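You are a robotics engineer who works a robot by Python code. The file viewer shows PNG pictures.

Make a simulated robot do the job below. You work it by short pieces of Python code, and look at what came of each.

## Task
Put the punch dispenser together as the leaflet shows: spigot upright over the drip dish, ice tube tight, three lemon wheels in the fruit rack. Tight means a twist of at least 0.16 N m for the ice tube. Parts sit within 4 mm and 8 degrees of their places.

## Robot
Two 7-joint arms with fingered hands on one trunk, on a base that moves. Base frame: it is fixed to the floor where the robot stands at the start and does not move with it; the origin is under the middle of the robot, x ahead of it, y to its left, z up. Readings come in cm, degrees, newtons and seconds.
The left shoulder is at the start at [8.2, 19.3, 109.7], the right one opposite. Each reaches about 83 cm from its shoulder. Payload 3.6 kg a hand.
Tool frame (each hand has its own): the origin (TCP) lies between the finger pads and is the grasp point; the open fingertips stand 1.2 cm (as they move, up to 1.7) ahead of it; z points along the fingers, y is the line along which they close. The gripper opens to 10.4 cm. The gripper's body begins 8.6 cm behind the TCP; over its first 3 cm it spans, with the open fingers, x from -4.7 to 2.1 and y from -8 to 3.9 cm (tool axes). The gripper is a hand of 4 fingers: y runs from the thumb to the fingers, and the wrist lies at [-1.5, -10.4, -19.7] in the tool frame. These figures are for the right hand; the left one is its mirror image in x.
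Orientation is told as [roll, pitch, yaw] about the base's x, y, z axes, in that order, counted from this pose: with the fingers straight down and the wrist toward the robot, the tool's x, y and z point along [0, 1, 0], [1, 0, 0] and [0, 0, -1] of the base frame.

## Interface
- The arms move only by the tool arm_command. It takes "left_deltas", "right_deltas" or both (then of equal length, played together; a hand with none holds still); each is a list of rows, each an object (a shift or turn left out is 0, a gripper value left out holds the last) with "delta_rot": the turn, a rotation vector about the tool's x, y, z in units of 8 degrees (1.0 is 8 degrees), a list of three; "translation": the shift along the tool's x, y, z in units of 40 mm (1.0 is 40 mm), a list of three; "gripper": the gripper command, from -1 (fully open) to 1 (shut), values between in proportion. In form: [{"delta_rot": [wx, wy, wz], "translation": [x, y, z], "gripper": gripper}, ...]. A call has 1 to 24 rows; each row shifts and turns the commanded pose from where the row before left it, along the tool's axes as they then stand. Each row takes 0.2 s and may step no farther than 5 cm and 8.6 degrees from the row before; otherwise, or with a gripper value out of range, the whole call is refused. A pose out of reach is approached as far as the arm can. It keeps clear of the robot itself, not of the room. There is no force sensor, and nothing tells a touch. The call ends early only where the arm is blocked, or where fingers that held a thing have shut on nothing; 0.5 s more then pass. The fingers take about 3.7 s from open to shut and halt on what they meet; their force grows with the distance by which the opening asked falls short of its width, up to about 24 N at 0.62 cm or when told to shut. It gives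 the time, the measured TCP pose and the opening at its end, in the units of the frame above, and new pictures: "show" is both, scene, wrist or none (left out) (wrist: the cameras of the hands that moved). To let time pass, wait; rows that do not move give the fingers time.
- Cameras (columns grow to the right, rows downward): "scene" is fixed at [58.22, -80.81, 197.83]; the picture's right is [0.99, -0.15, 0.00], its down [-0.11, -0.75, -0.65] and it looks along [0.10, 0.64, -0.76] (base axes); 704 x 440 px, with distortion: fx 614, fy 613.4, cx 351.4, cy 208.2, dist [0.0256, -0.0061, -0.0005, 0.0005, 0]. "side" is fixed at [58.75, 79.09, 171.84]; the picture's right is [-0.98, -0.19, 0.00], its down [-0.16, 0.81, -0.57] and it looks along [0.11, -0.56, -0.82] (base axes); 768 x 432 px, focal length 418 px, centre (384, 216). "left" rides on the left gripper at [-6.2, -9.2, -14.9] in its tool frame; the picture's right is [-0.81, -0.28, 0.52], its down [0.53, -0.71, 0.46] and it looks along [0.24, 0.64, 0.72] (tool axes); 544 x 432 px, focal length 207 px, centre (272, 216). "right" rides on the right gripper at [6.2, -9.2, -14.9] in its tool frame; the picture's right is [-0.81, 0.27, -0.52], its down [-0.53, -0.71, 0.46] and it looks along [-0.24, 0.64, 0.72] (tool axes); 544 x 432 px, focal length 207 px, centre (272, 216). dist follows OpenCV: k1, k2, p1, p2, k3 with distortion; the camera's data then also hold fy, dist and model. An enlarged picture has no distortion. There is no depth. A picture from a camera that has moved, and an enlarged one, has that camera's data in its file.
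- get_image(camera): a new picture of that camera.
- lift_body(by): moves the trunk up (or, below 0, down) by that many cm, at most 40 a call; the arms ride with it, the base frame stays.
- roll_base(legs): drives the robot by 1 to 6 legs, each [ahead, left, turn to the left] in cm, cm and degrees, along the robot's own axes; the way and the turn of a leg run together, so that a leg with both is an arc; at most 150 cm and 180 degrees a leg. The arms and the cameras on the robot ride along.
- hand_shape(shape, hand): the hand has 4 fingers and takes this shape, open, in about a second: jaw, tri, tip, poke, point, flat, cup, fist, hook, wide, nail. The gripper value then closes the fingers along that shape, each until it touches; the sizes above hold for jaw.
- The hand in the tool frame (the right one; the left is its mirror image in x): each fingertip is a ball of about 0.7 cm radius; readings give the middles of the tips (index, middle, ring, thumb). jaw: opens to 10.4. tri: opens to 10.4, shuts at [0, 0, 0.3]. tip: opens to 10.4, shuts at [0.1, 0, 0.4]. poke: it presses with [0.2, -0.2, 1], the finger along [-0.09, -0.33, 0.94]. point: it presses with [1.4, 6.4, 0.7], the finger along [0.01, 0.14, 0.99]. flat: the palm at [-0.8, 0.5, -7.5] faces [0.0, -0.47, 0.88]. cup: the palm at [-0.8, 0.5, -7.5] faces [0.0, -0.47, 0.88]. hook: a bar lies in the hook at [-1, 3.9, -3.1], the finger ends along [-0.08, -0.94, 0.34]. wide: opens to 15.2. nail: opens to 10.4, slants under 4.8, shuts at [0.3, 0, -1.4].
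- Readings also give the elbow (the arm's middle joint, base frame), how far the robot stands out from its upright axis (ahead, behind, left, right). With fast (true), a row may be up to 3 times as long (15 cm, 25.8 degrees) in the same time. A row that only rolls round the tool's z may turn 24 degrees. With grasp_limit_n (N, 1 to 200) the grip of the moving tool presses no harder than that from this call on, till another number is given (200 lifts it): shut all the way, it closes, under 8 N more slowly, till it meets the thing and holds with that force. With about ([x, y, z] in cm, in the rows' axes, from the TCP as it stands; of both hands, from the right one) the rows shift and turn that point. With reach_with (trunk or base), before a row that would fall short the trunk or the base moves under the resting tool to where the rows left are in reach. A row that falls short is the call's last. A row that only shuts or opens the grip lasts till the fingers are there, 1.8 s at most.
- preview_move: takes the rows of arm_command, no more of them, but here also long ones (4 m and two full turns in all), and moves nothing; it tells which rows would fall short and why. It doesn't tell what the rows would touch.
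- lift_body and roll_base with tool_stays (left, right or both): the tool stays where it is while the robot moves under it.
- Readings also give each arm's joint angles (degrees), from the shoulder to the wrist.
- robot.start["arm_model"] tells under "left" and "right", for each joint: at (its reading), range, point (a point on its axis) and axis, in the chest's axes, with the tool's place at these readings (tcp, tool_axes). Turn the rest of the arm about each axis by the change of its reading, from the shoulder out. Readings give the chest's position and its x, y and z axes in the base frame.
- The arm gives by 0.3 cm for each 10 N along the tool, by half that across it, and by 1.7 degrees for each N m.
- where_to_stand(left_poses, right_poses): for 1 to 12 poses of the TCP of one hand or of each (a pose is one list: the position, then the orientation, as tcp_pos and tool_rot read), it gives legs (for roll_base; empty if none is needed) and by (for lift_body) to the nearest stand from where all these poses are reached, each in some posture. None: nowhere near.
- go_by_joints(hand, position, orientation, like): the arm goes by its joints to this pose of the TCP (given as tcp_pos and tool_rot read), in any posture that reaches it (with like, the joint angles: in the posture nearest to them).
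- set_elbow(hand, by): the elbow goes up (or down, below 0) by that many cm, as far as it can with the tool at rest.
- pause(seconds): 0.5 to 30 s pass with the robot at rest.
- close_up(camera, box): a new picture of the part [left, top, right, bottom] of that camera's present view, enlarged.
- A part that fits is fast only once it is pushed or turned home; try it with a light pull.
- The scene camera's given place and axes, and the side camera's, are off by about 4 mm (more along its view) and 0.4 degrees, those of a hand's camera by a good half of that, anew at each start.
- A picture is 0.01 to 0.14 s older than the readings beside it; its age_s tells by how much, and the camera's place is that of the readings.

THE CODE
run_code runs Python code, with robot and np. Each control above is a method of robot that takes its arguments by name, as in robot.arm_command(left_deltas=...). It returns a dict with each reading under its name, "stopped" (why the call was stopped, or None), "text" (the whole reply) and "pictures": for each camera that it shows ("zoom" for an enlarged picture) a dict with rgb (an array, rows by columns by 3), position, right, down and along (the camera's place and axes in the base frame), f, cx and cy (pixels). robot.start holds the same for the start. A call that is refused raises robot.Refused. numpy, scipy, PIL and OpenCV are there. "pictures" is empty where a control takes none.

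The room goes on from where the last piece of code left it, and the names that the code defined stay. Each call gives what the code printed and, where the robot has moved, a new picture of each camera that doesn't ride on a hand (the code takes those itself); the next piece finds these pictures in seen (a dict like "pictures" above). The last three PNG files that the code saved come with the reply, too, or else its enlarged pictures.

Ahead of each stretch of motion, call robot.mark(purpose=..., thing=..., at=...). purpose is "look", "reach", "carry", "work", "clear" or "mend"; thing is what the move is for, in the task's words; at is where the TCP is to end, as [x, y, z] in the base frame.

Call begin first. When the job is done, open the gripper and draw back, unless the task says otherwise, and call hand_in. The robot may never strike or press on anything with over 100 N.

Request:
begin()

```text
The code runs in /workdir/runs/start0.
time: 0.0
left_tcp_pos: [30.19, 38.36, 105.14]
left_tool_rot: [0.0, 0.0, -0.1]
left_finger_gap: 10.4
left_shape: jaw
left_fingertips: [[-0.59, 5.8, 0.3], [1.1, 5.88, 0.37], [2.93, 6.04, 0.02], [-0.02, -5.82, 0.3]]
left_joint angles: [12.8, 68.7, 76.9, 136.0, 94.9, -110.7, 26.9]
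left_elbow: [5.97, 49.29, 101.31]
right_tcp_pos: [45.28, 3.0, 105.02]
right_tool_rot: [0.0, -0.1, 0.0]
right_finger_gap: 10.35
right_shape: jaw
right_fingertips: [[0.57, 5.84, 0.29], [-1.06, 5.9, 0.43], [-2.78, 5.94, 0.03], [0.06, -5.86, 0.16]]
right_joint angles: [128.2, 15.5, -65.3, 115.8, 66.7, -115.2, 88.3]
right_elbow: [38.86, -25.04, 113.9]
trunk travel left (down, up): [-32.8, 20.8]
robot x, y, heading: [0.06, 0.08, 0.3]
stands out: [52.8, 27.9, 55.9, 31.7]
chest position: [6.59, -0.05, 110.76]
chest axes: [[0.8402, 0.0, -0.5422], [0.0, 1.0, 0.0], [0.5422, 0.0, 0.8402]]
at 0 s; pictures: scene, side
```

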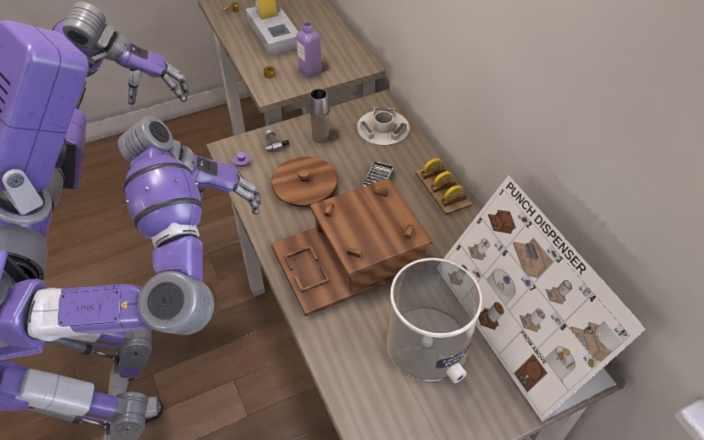

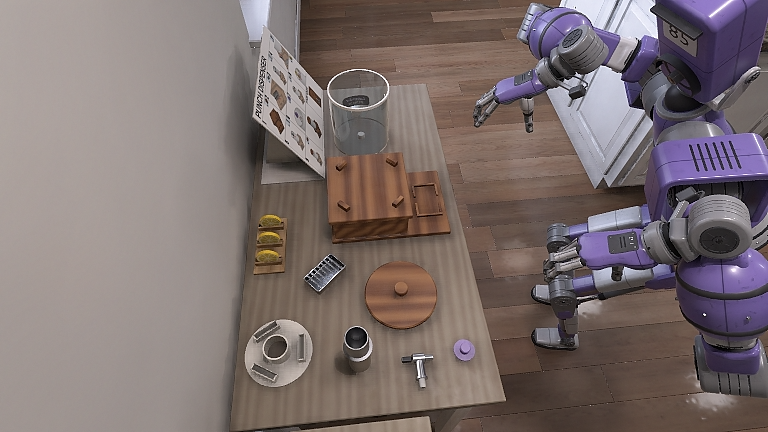

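```python
from PIL import Image
print(robot.start.keys())
for k,v in robot.start['pictures'].items():
    print(k,{a:b for a,b in v.items() if a!='rgb'})
def cu(cam,box,name=None):
    r=robot.close_up(camera=cam,box=box)
    p=r['pictures']['zoom']
    if name: Image.fromarray(p['rgb']).save(name)
    return p
p=cu('scene',[430,165,655,425],'leaf.png')
print(p['rgb'].shape,{a:b for a,b in p.items() if a!='rgb'})
```

```text
dict_keys(['stopped', 'text', 'time', 'left_tcp_pos', 'left_tool_rot', 'left_finger_gap', 'left_shape', 'left_fingertips', 'left_joint angles', 'left_elbow', 'right_tcp_pos', 'right_tool_rot', 'right_finger_gap', 'right_shape', 'right_fingertips', 'right_joint angles', 'right_elbow', 'trunk travel left (down, up)', 'robot x, y, heading', 'stands out', 'chest position', 'chest axes', 'pictures', 'arm_model'])
scene {'position': array([ 58.22, -80.81, 197.83]), 'right': array([ 0.9888, -0.1494,  0.    ]), 'down': array([-0.1133, -0.7497, -0.652 ]), 'along': array([ 0.0974,  0.6447, -0.7582]), 'f': 614.0, 'cx': 351.4, 'cy': 208.2, 'fy': 613.4, 'dist': array([ 0.0256, -0.0061, -0.0005,  0.0005,  0.    ]), 'model': 'radial', 'age_s': 0.046}
right {'position': array([ 35.87,   8.99, 120.  ]), 'right': array([ 0.2732, -0.8108,  0.5177]), 'down': array([-0.712 , -0.5323, -0.4579]), 'along': array([ 0.6469, -0.2435, -0.7227]), 'f': 206.6, 'cx': 272.0, 'cy': 216.0, 'age_s': 0.019}
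left {'position': array([ 21.01,  32.08, 119.98]), 'right': array([-0.2738, -0.8101, -0.5185]), 'down': array([-0.7125,  0.533 , -0.4563]), 'along': array([ 0.646 ,  0.2444, -0.7231]), 'f': 206.6, 'cx': 272.0, 'cy': 216.0, 'age_s': 0.019}
side {'position': array([ 58.75,  79.09, 171.84]), 'right': array([-0.9818, -0.19  ,  0.    ]), 'down': array([-0.156,  0.806, -0.571]), 'along': array([ 0.1085, -0.5606, -0.821 ]), 'f': 417.5, 'cx': 384.0, 'cy': 216.0, 'age_s': 0.087}
(442, 704, 3) {'position': array([ 58.22, -80.81, 197.83]), 'right': array([ 0.9888, -0.1494,  0.    ]), 'down': array([-0.1133, -0.7497, -0.652 ]), 'along': array([ 0.0974,  0.6447, -0.7582]), 'f': 1044.7, 'cx': 73.4, 'cy': 73.4, 'age_s': 0.046}
at 0 s; pictures: leaf.png
```

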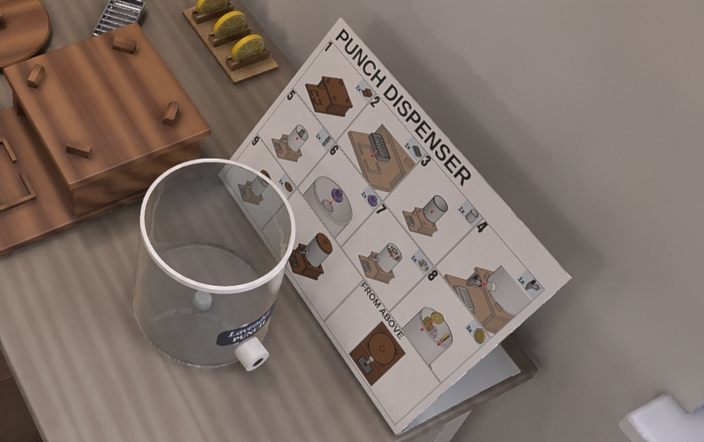

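```python
import cv2
def proj(c,P):
    P=np.asarray(P,float); d=P-c['position']
    x=d@c['right']; y=d@c['down']; z=d@c['along']
    x=x/z;y=y/z
    if 'dist' in c and c['dist'] is not None:
        k1,k2,p1,p2,k3=c['dist']; r2=x*x+y*y; k=1+k1*r2+k2*r2**2+k3*r2**3
        x,y=x*k+2*p1*x*y+p2*(r2+2*x*x), y*k+p1*(r2+2*y*y)+2*p2*x*y
    return np.stack([c['f']*x+c['cx'],c.get('fy',c['f'])*y+c['cy']],-1)
def ray(c,uv):
    uv=np.asarray(uv,float)
    x=(uv[...,0]-c['cx'])/c['f']; y=(uv[...,1]-c['cy'])/c.get('fy',c['f'])
    if 'dist' in c and c['dist'] is not None:
        k1,k2,p1,p2,k3=c['dist']; x0,y0=x,y
        for i in range(10):
            r2=x*x+y*y; k=1+k1*r2+k2*r2**2+k3*r2**3
            x,y=(x0-2*p1*x*y-p2*(r2+2*x*x))/k,(y0-p1*(r2+2*y*y)-2*p2*x*y)/k
    d=x[...,None]*c['right']+y[...,None]*c['down']+c['along']
    return d/np.linalg.norm(d,axis=-1,keepdims=True)
def onz(c,uv,z):
    d=ray(c,uv); t=(z-c['position'][2])/d[...,2]
    return c['position']+t[...,None]*d
def tri(*obs):
    A=np.zeros((3,3));b=np.zeros(3)
    for c,uv in obs:
        d=ray(c,uv);M=np.eye(3)-np.outer(d,d);A+=M;b+=M@c['position']
    P=np.linalg.solve(A,b)
    return P,[round(float(np.linalg.norm(np.cross(P-c['position'],ray(c,uv)))),2) for c,uv in obs]
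np.set_printoptions(precision=2,suppress=True)
S0=robot.start['pictures']['scene'];D0=robot.start['pictures']['side']
def mosaic(cam,box,z=6):
    c0=robot.get_image(camera=cam)['pictures'][cam]
    H,W=c0['rgb'].shape[:2]
    w,h=W/z,H/z
    l,t,r,b=box
    out=np.zeros((int((b-t)*z),int((r-l)*z),3),np.float32);wt=np.zeros(out.shape[:2],np.float32)
    c={k:c0[k] for k in('position','right','down','along')};c['f']=c0['f']*z;c['cx']=(c0['cx']-l)*z;c['cy']=(c0['cy']-t)*z
    nx=max(1,int(np.ceil((r-l-w)/(w*.85)))+1);ny=max(1,int(np.ceil((b-t-h)/(h*.85)))+1)
    for x in np.linspace(l-2,r-w+2,nx):
        for y in np.linspace(t-2,b-h+2,ny):
            x=min(max(x,0),W-w);y=min(max(y,0),H-h)
            p=cu(cam,[float(x),float(y),float(x+w),float(y+h)])
            s=c['f']/p['f']
            M=np.array([[s,0,c['cx']-s*p['cx']],[0,s,c['cy']-s*p['cy']]])
            im=cv2.warpAffine(p['rgb'].astype(np.float32),M,out.shape[1::-1],flags=cv2.INTER_LINEAR)
            m=cv2.warpAffine(np.ones(p['rgb'].shape[:2],np.float32),M,out.shape[1::-1],flags=cv2.INTER_LINEAR)
            out+=im;wt+=m
    c['rgb']=(out/np.maximum(wt,1e-3)[...,None]).clip(0,255).astype(np.uint8)
    return c
ML=mosaic('scene',[430,165,655,425])
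Image.fromarray(ML['rgb']).save('leafm.png')
print(ML['rgb'].shape)
```

```text
(1560, 1350, 3)
at 0 s; pictures: leafm.png
```

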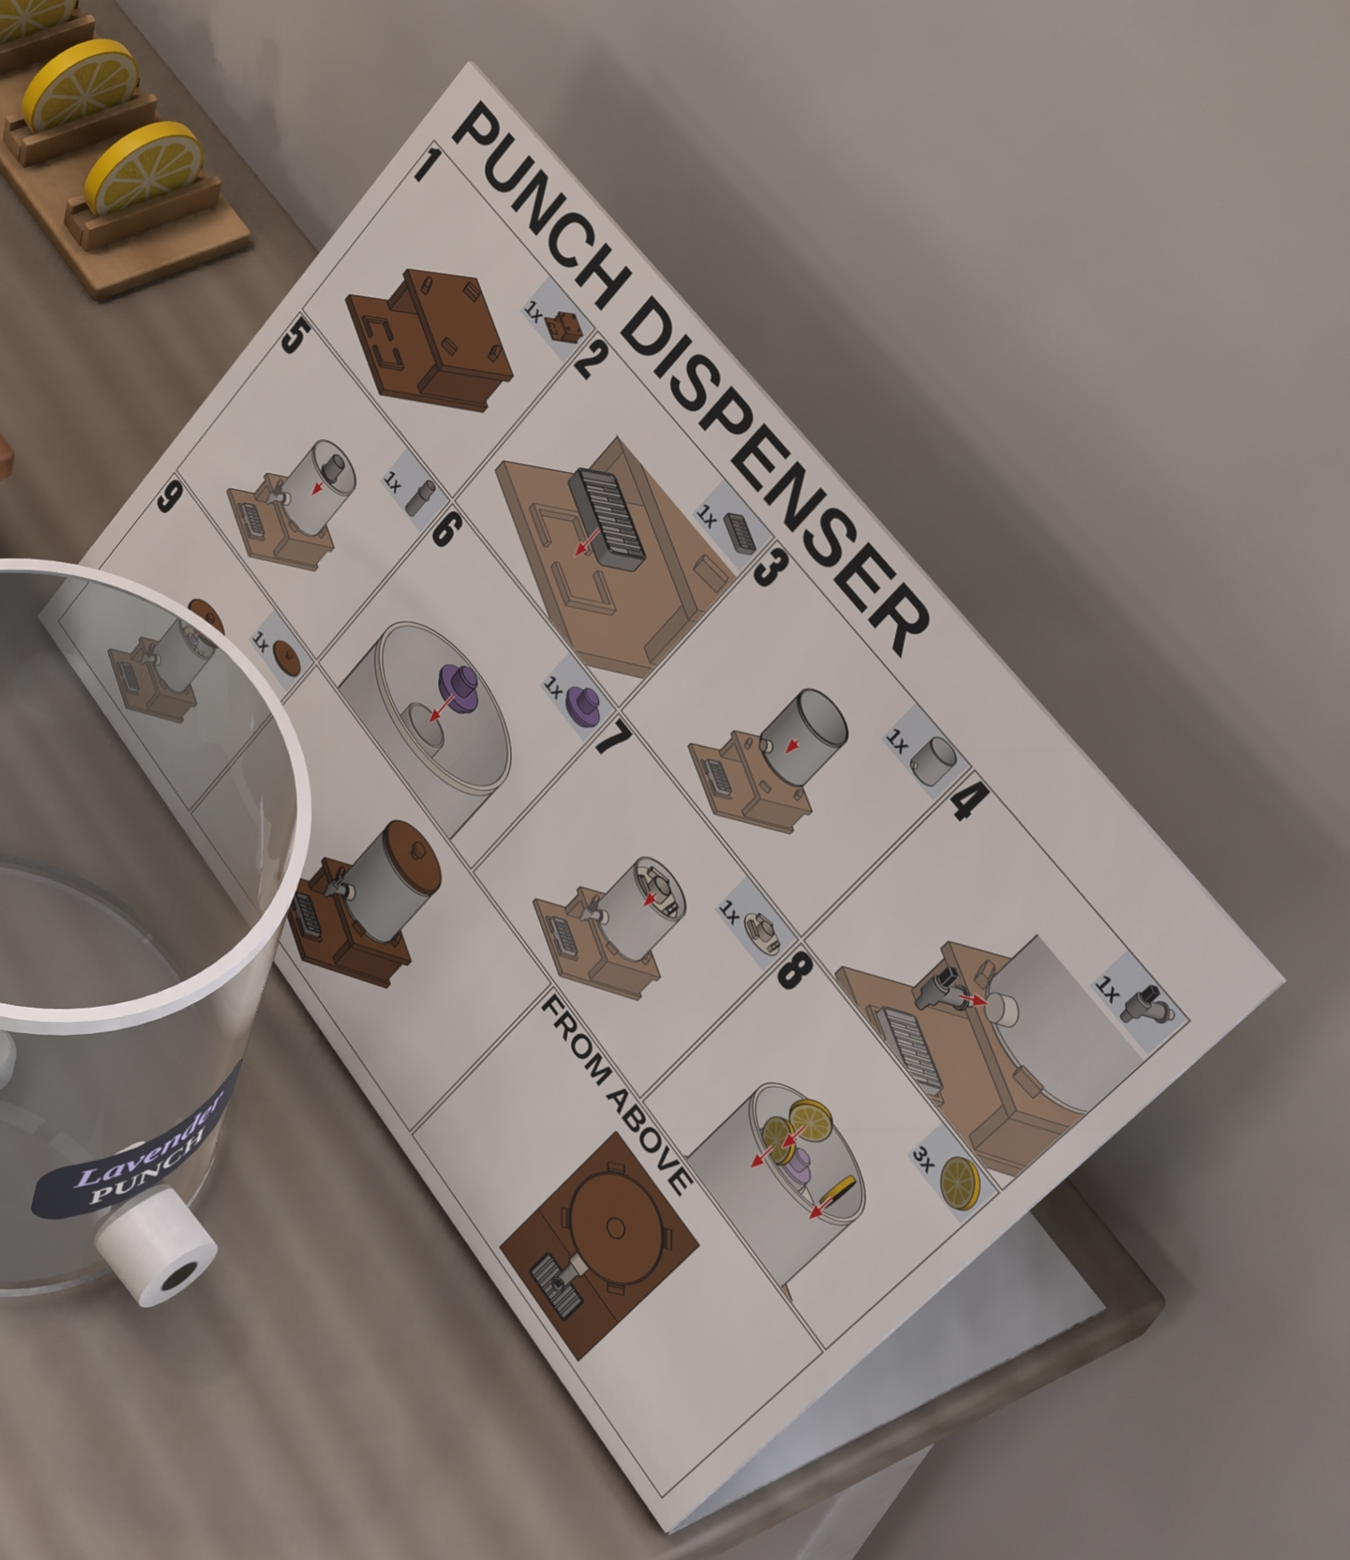

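```python
src=np.float32([[470,62],[1286,980],[668,1533],[38,615]])
dst=np.float32([[0,0],[2000,0],[2000,1450],[0,1450]])
Hm=cv2.getPerspectiveTransform(src,dst)
Image.fromarray(cv2.warpPerspective(ML['rgb'],Hm,(2000,1450),flags=cv2.INTER_CUBIC)).save('leafr.png')
MS=mosaic('scene',[215,75,495,395])
MD=mosaic('side',[230,55,510,410])
Image.fromarray(MS['rgb']).save('ms.png');Image.fromarray(MD['rgb']).save('md.png')
```

```text
at 0 s; pictures: leafr.png, ms.png
```

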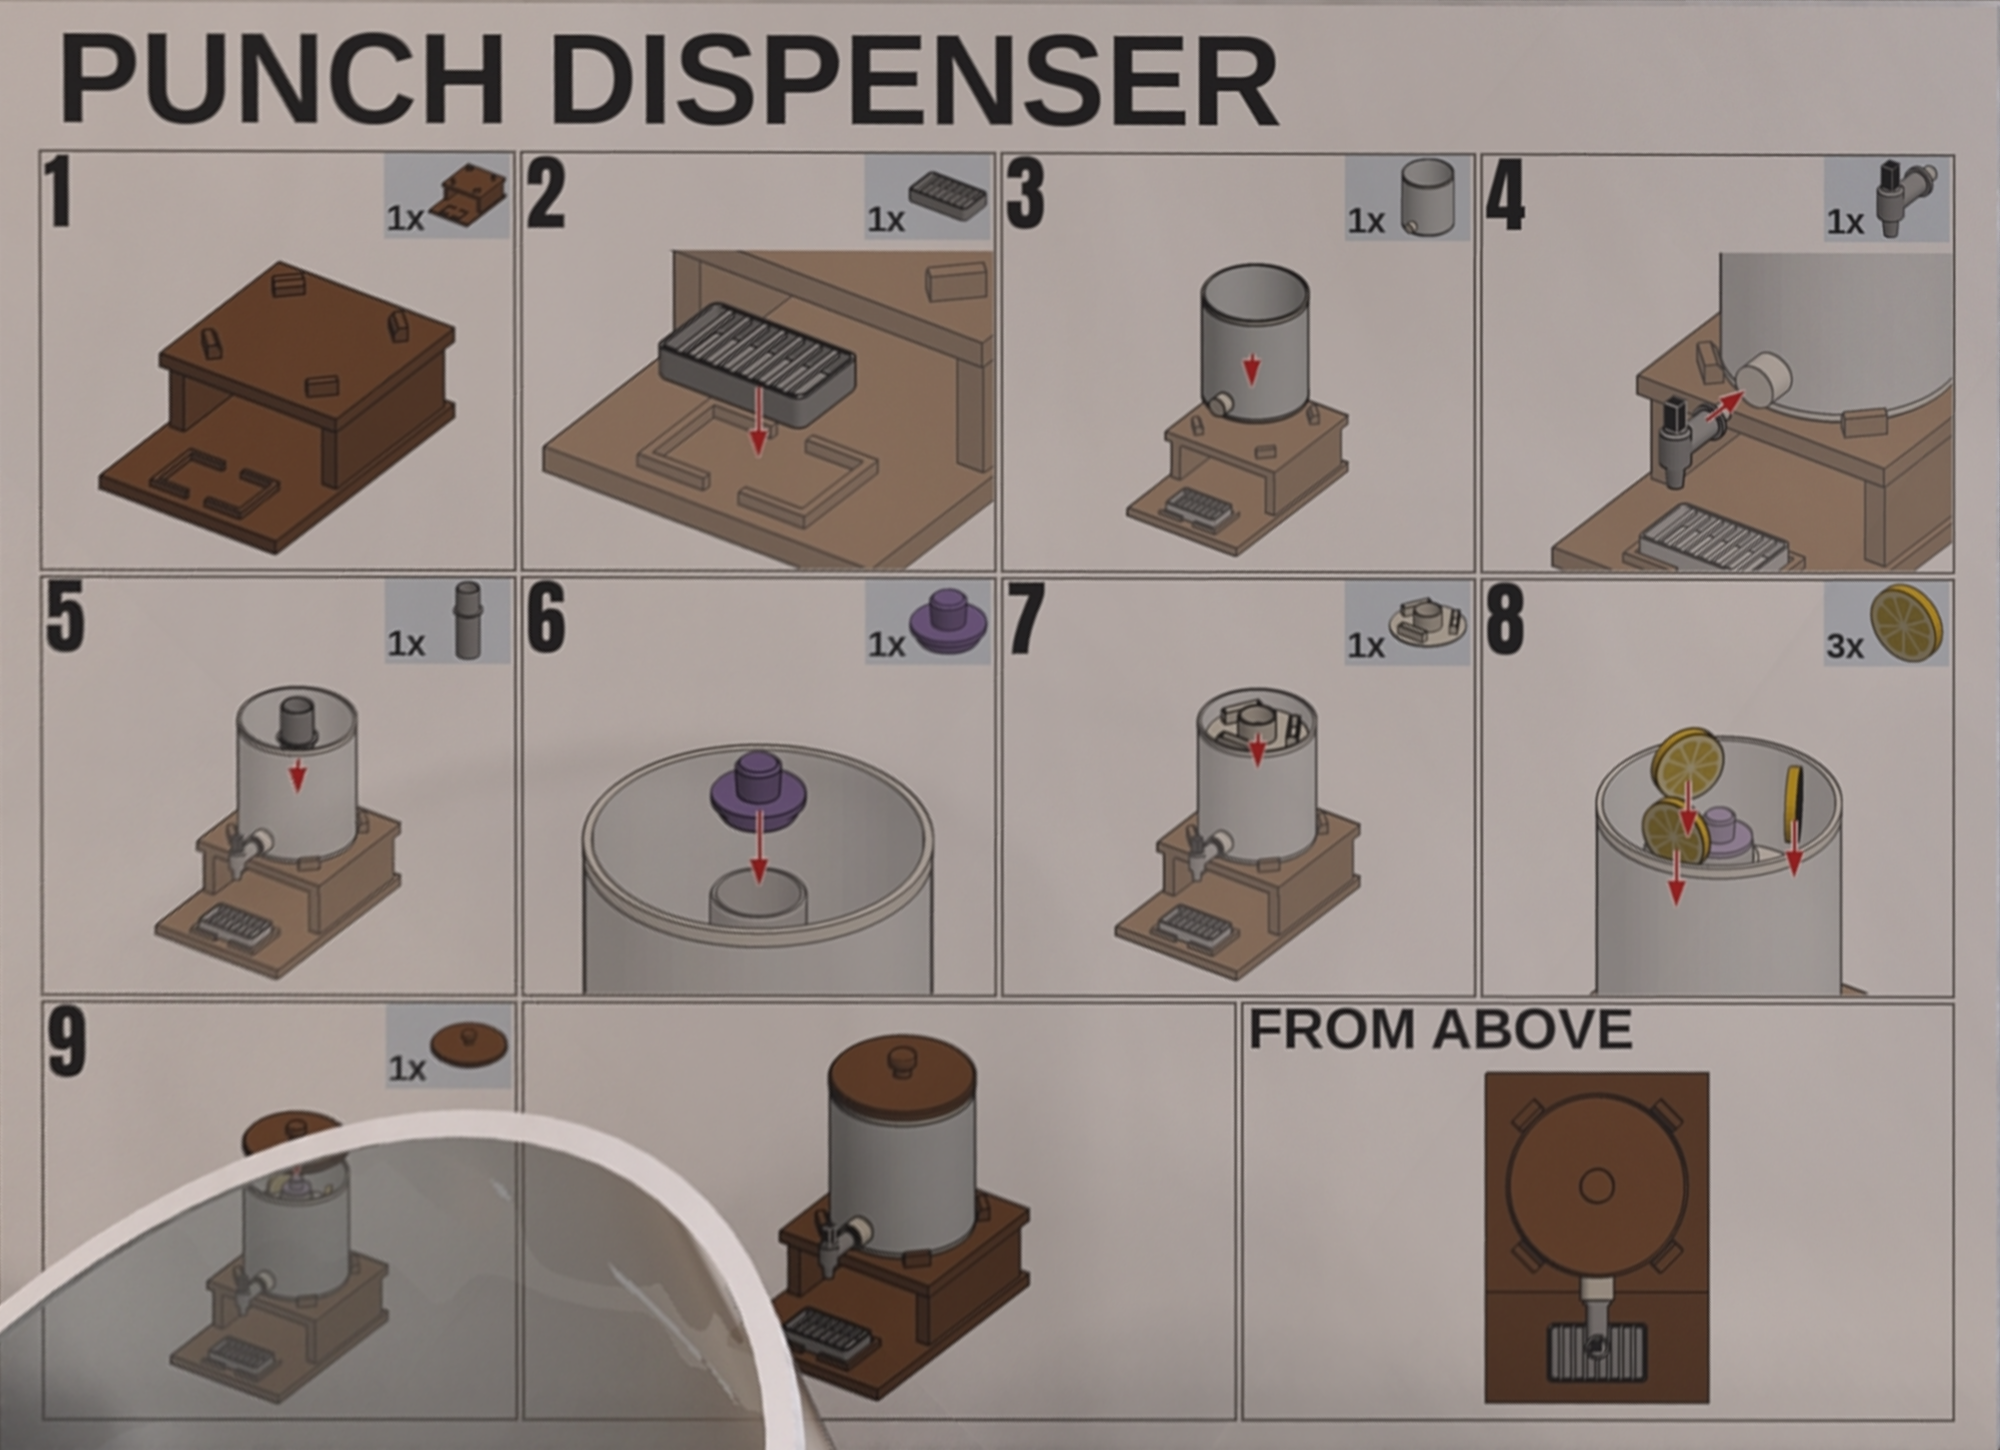

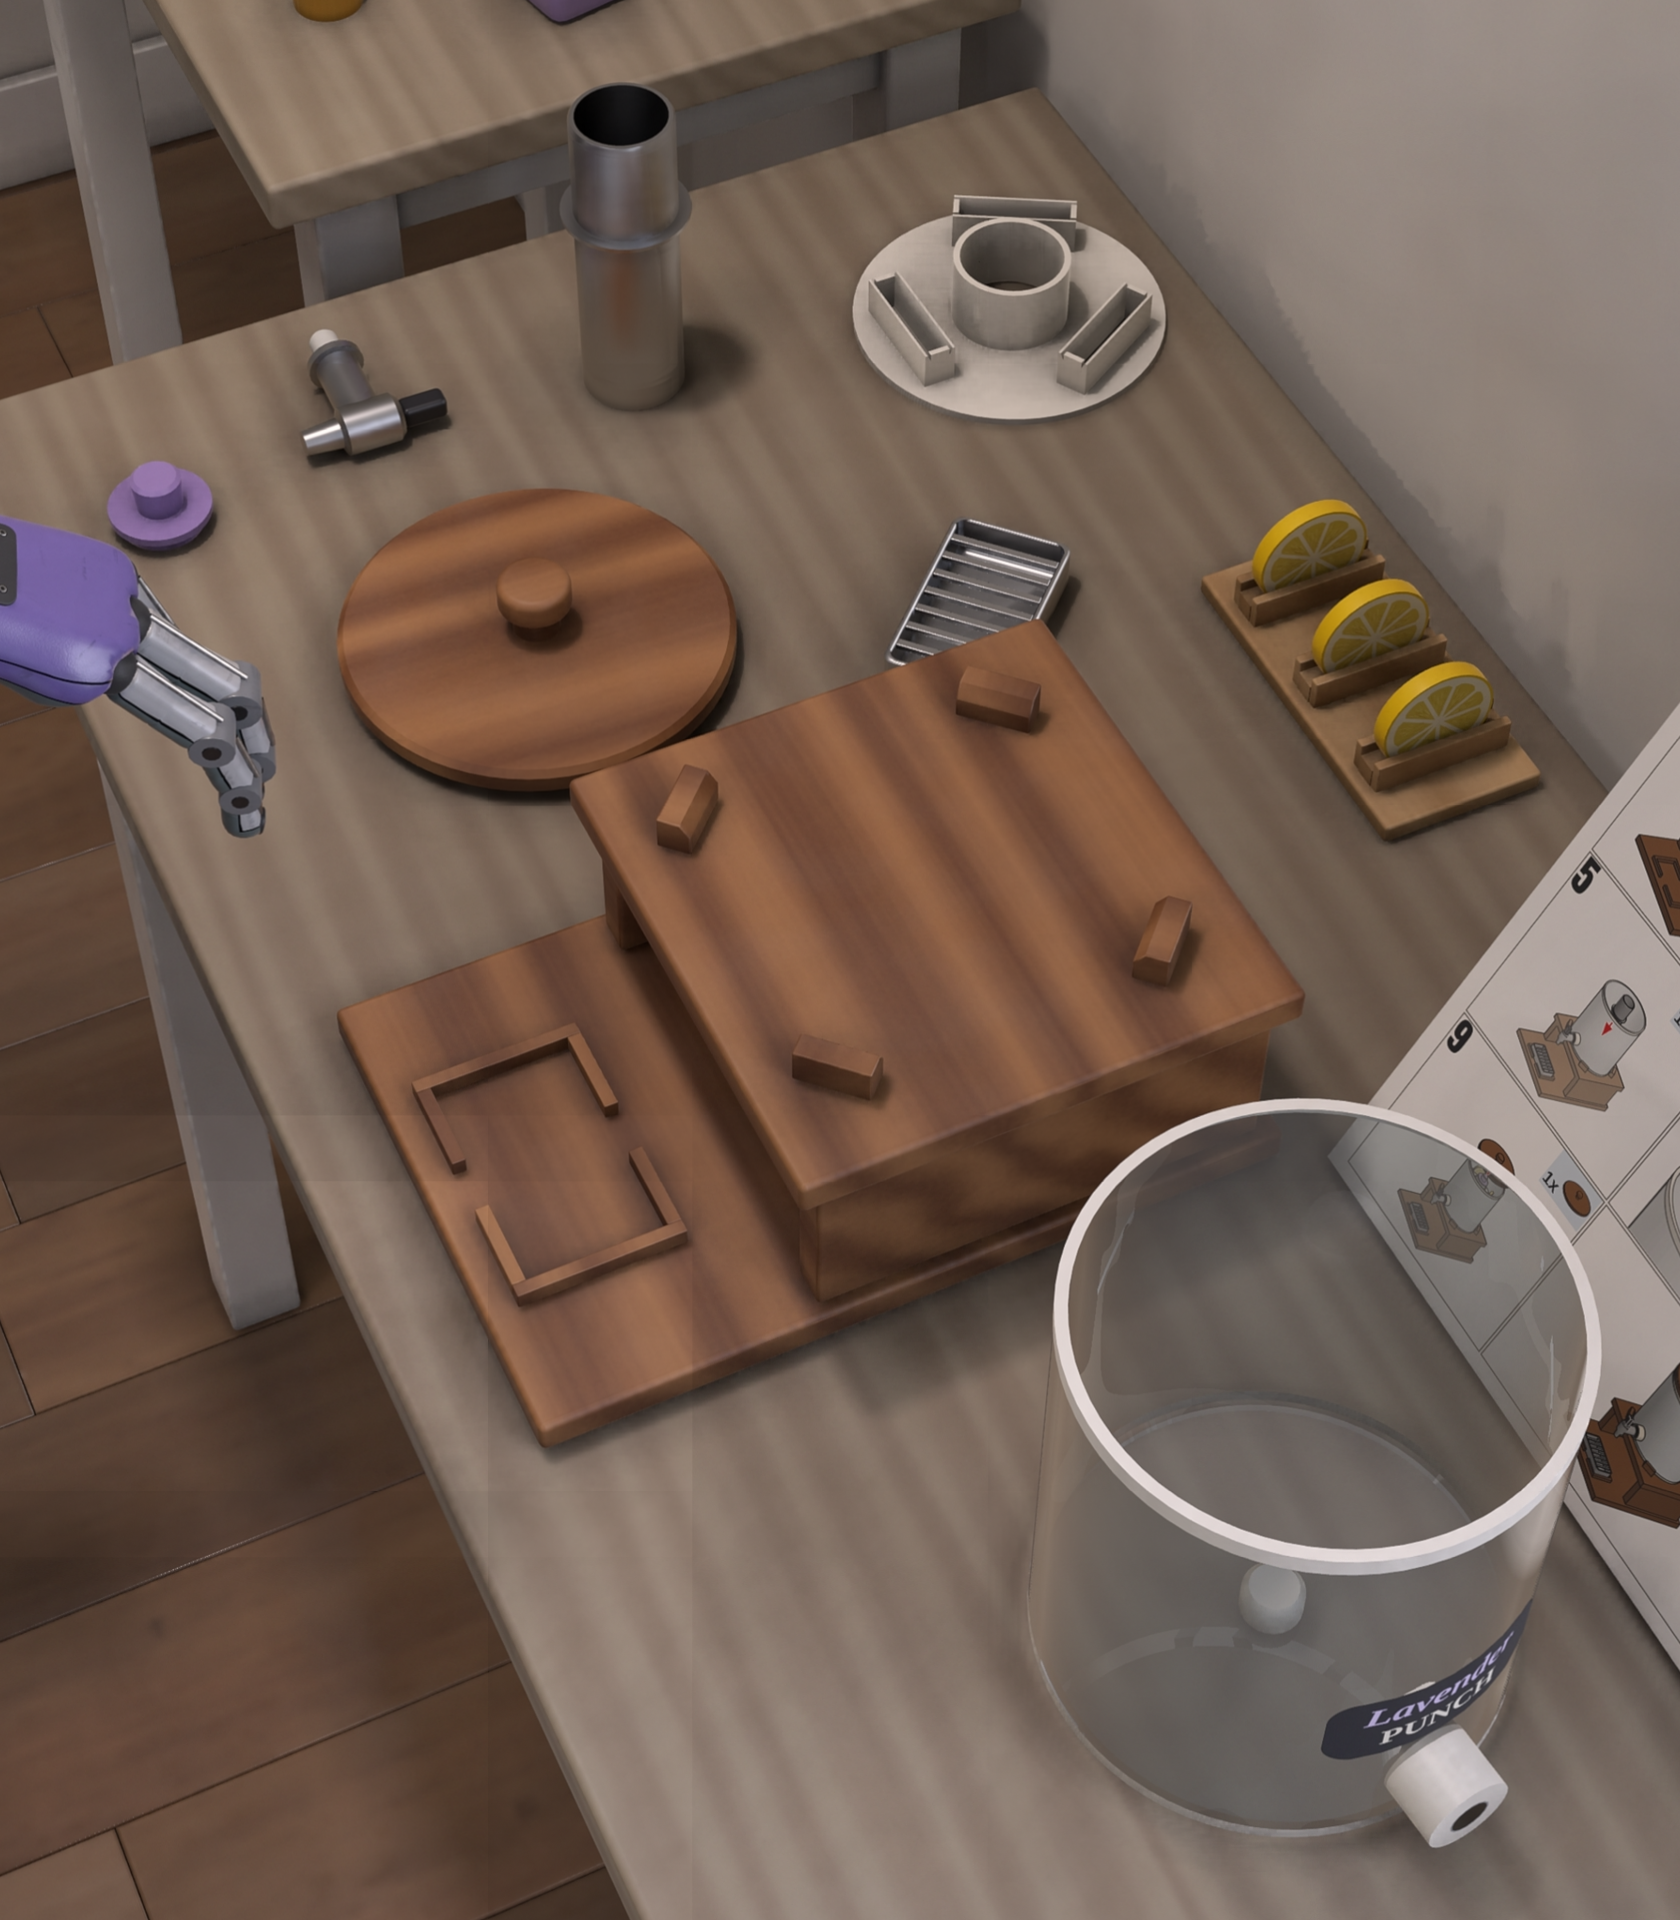

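```python
Image.fromarray(MD['rgb'][:1150]).save('md1.png');Image.fromarray(MD['rgb'][900:]).save('md2.png')
Image.fromarray(np.hstack([robot.start['pictures']['left']['rgb'],robot.start['pictures']['right']['rgb']])).resize((2176,864)).save('h.png')
print(robot.start['arm_model'])
```

```text
{'left': {'at': [12.82, 68.65, 76.86, 136.0, 94.93, -110.67, 26.93], 'range': [[-66.0, 170.0], [-23.0, 147.0], [-147.0, 147.0], [2.0, 144.0], [-164.0, 164.0], [-115.0, 115.0], [-172.0, 172.0]], 'point': [[2.0, 12.46, 0.0], [2.0, 19.26, 0.0], [2.76, 27.98, -3.32], [4.58, 49.35, -8.35], [4.38, 48.08, 1.23], [3.52, 39.78, 18.95], [8.69, 39.78, 17.05]], 'axis': [[0.0, -1.0, 0.0], [0.9751, 0.0, 0.2218], [-0.0808, -0.9314, 0.3549], [0.9965, -0.0828, 0.0095], [0.0438, 0.4237, -0.9047], [-0.1563, -0.8915, -0.4251], [-0.9387, 0.0002, 0.3447]], 'slides': [False, False, False, False, False, False, False], 'tcp': [22.99, 38.28, 8.04], 'tool_axes': [[0.0002, 1.0, 0.0], [0.8402, -0.0002, 0.5422], [0.5422, -0.0001, -0.8402]]}, 'right': {'at': [128.19, 15.54, -65.34, 115.85, 66.72, -115.16, 88.31], 'range': [[-66.0, 170.0], [-23.0, 147.0], [-147.0, 147.0], [2.0, 144.0], [-164.0, 164.0], [-115.0, 115.0], [-172.0, 172.0]], 'point': [[2.0, -12.46, 0.0], [2.0, -19.26, 0.0], [9.09, -21.77, 5.57], [25.43, -25.07, 19.98], [23.74, -16.32, 23.72], [16.1, 1.4, 27.07], [21.27, 1.4, 25.19]], 'axis': [[0.0, -1.0, 0.0], [0.6182, 0.0, -0.786], [0.7573, -0.2679, 0.5956], [-0.6497, -0.402, 0.6452], [-0.3901, 0.9048, 0.1709], [0.3425, -0.0297, 0.939], [0.9394, -0.0002, -0.3427]], 'slides': [False, False, False, False, False, False, False], 'tcp': [35.6, 2.9, 16.2], 'tool_axes': [[0.0003, 1.0, 0.0002], [0.8391, -0.0004, 0.544], [0.544, 0.0, -0.8391]]}}
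at 0 s; pictures: md1.png, md2.png
```

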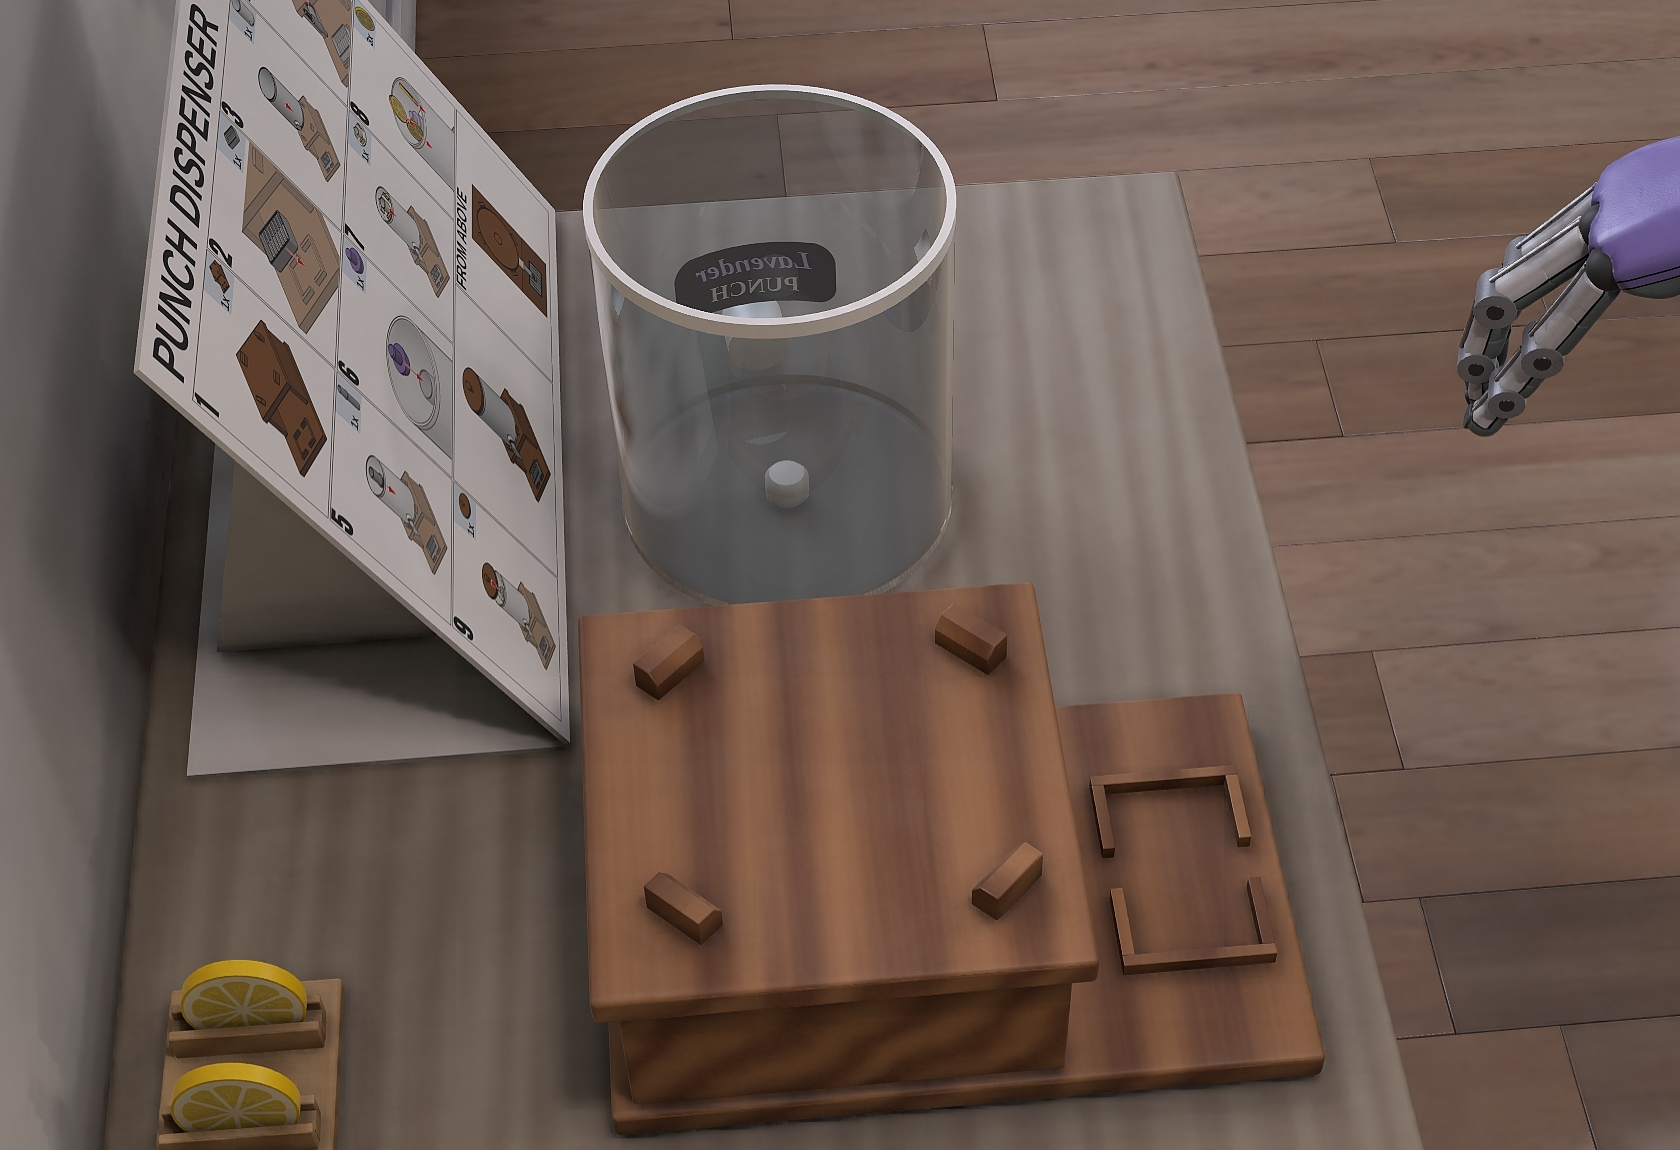

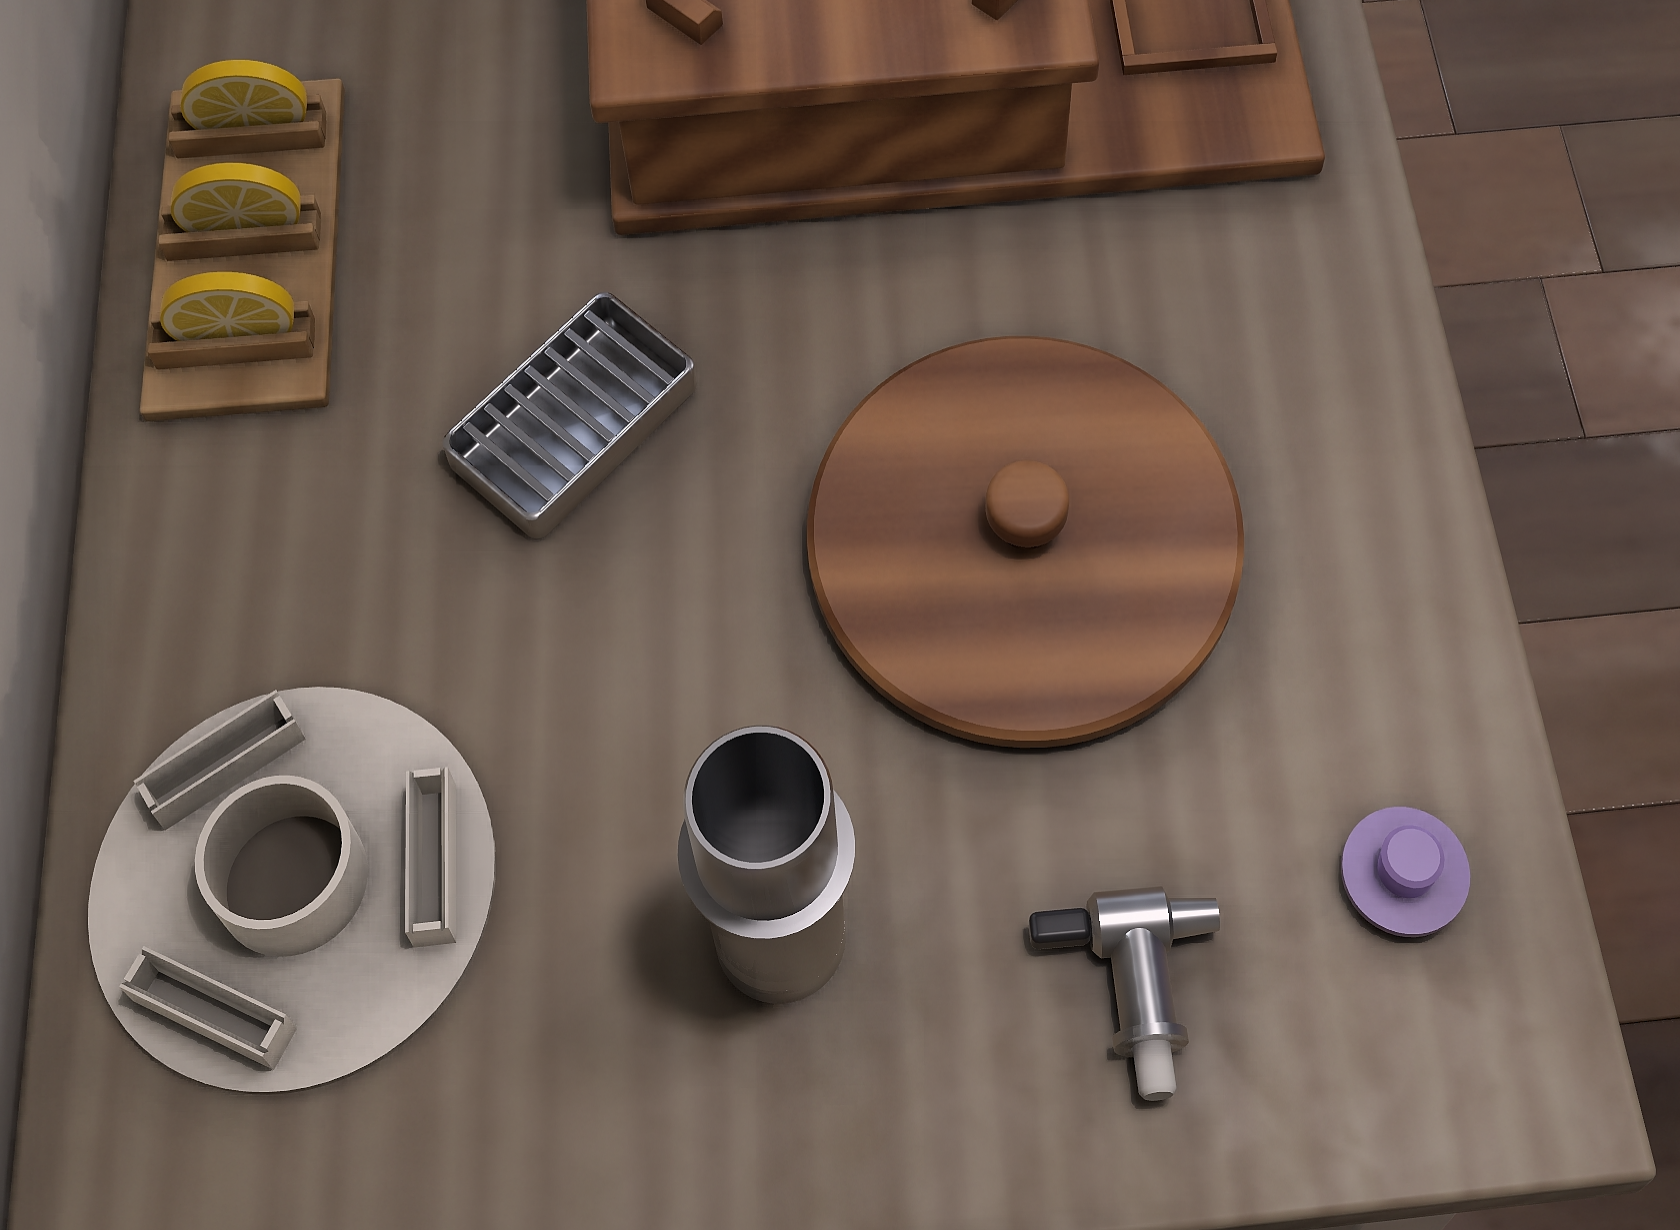

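```python
MR=mosaic('right',[0,0,544,432],3)
MLf=mosaic('left',[0,0,544,432],3)
Image.fromarray(MR['rgb']).save('mr.png');Image.fromarray(MLf['rgb']).save('ml.png')
```

```text
at 0 s; pictures: mr.png, ml.png
```

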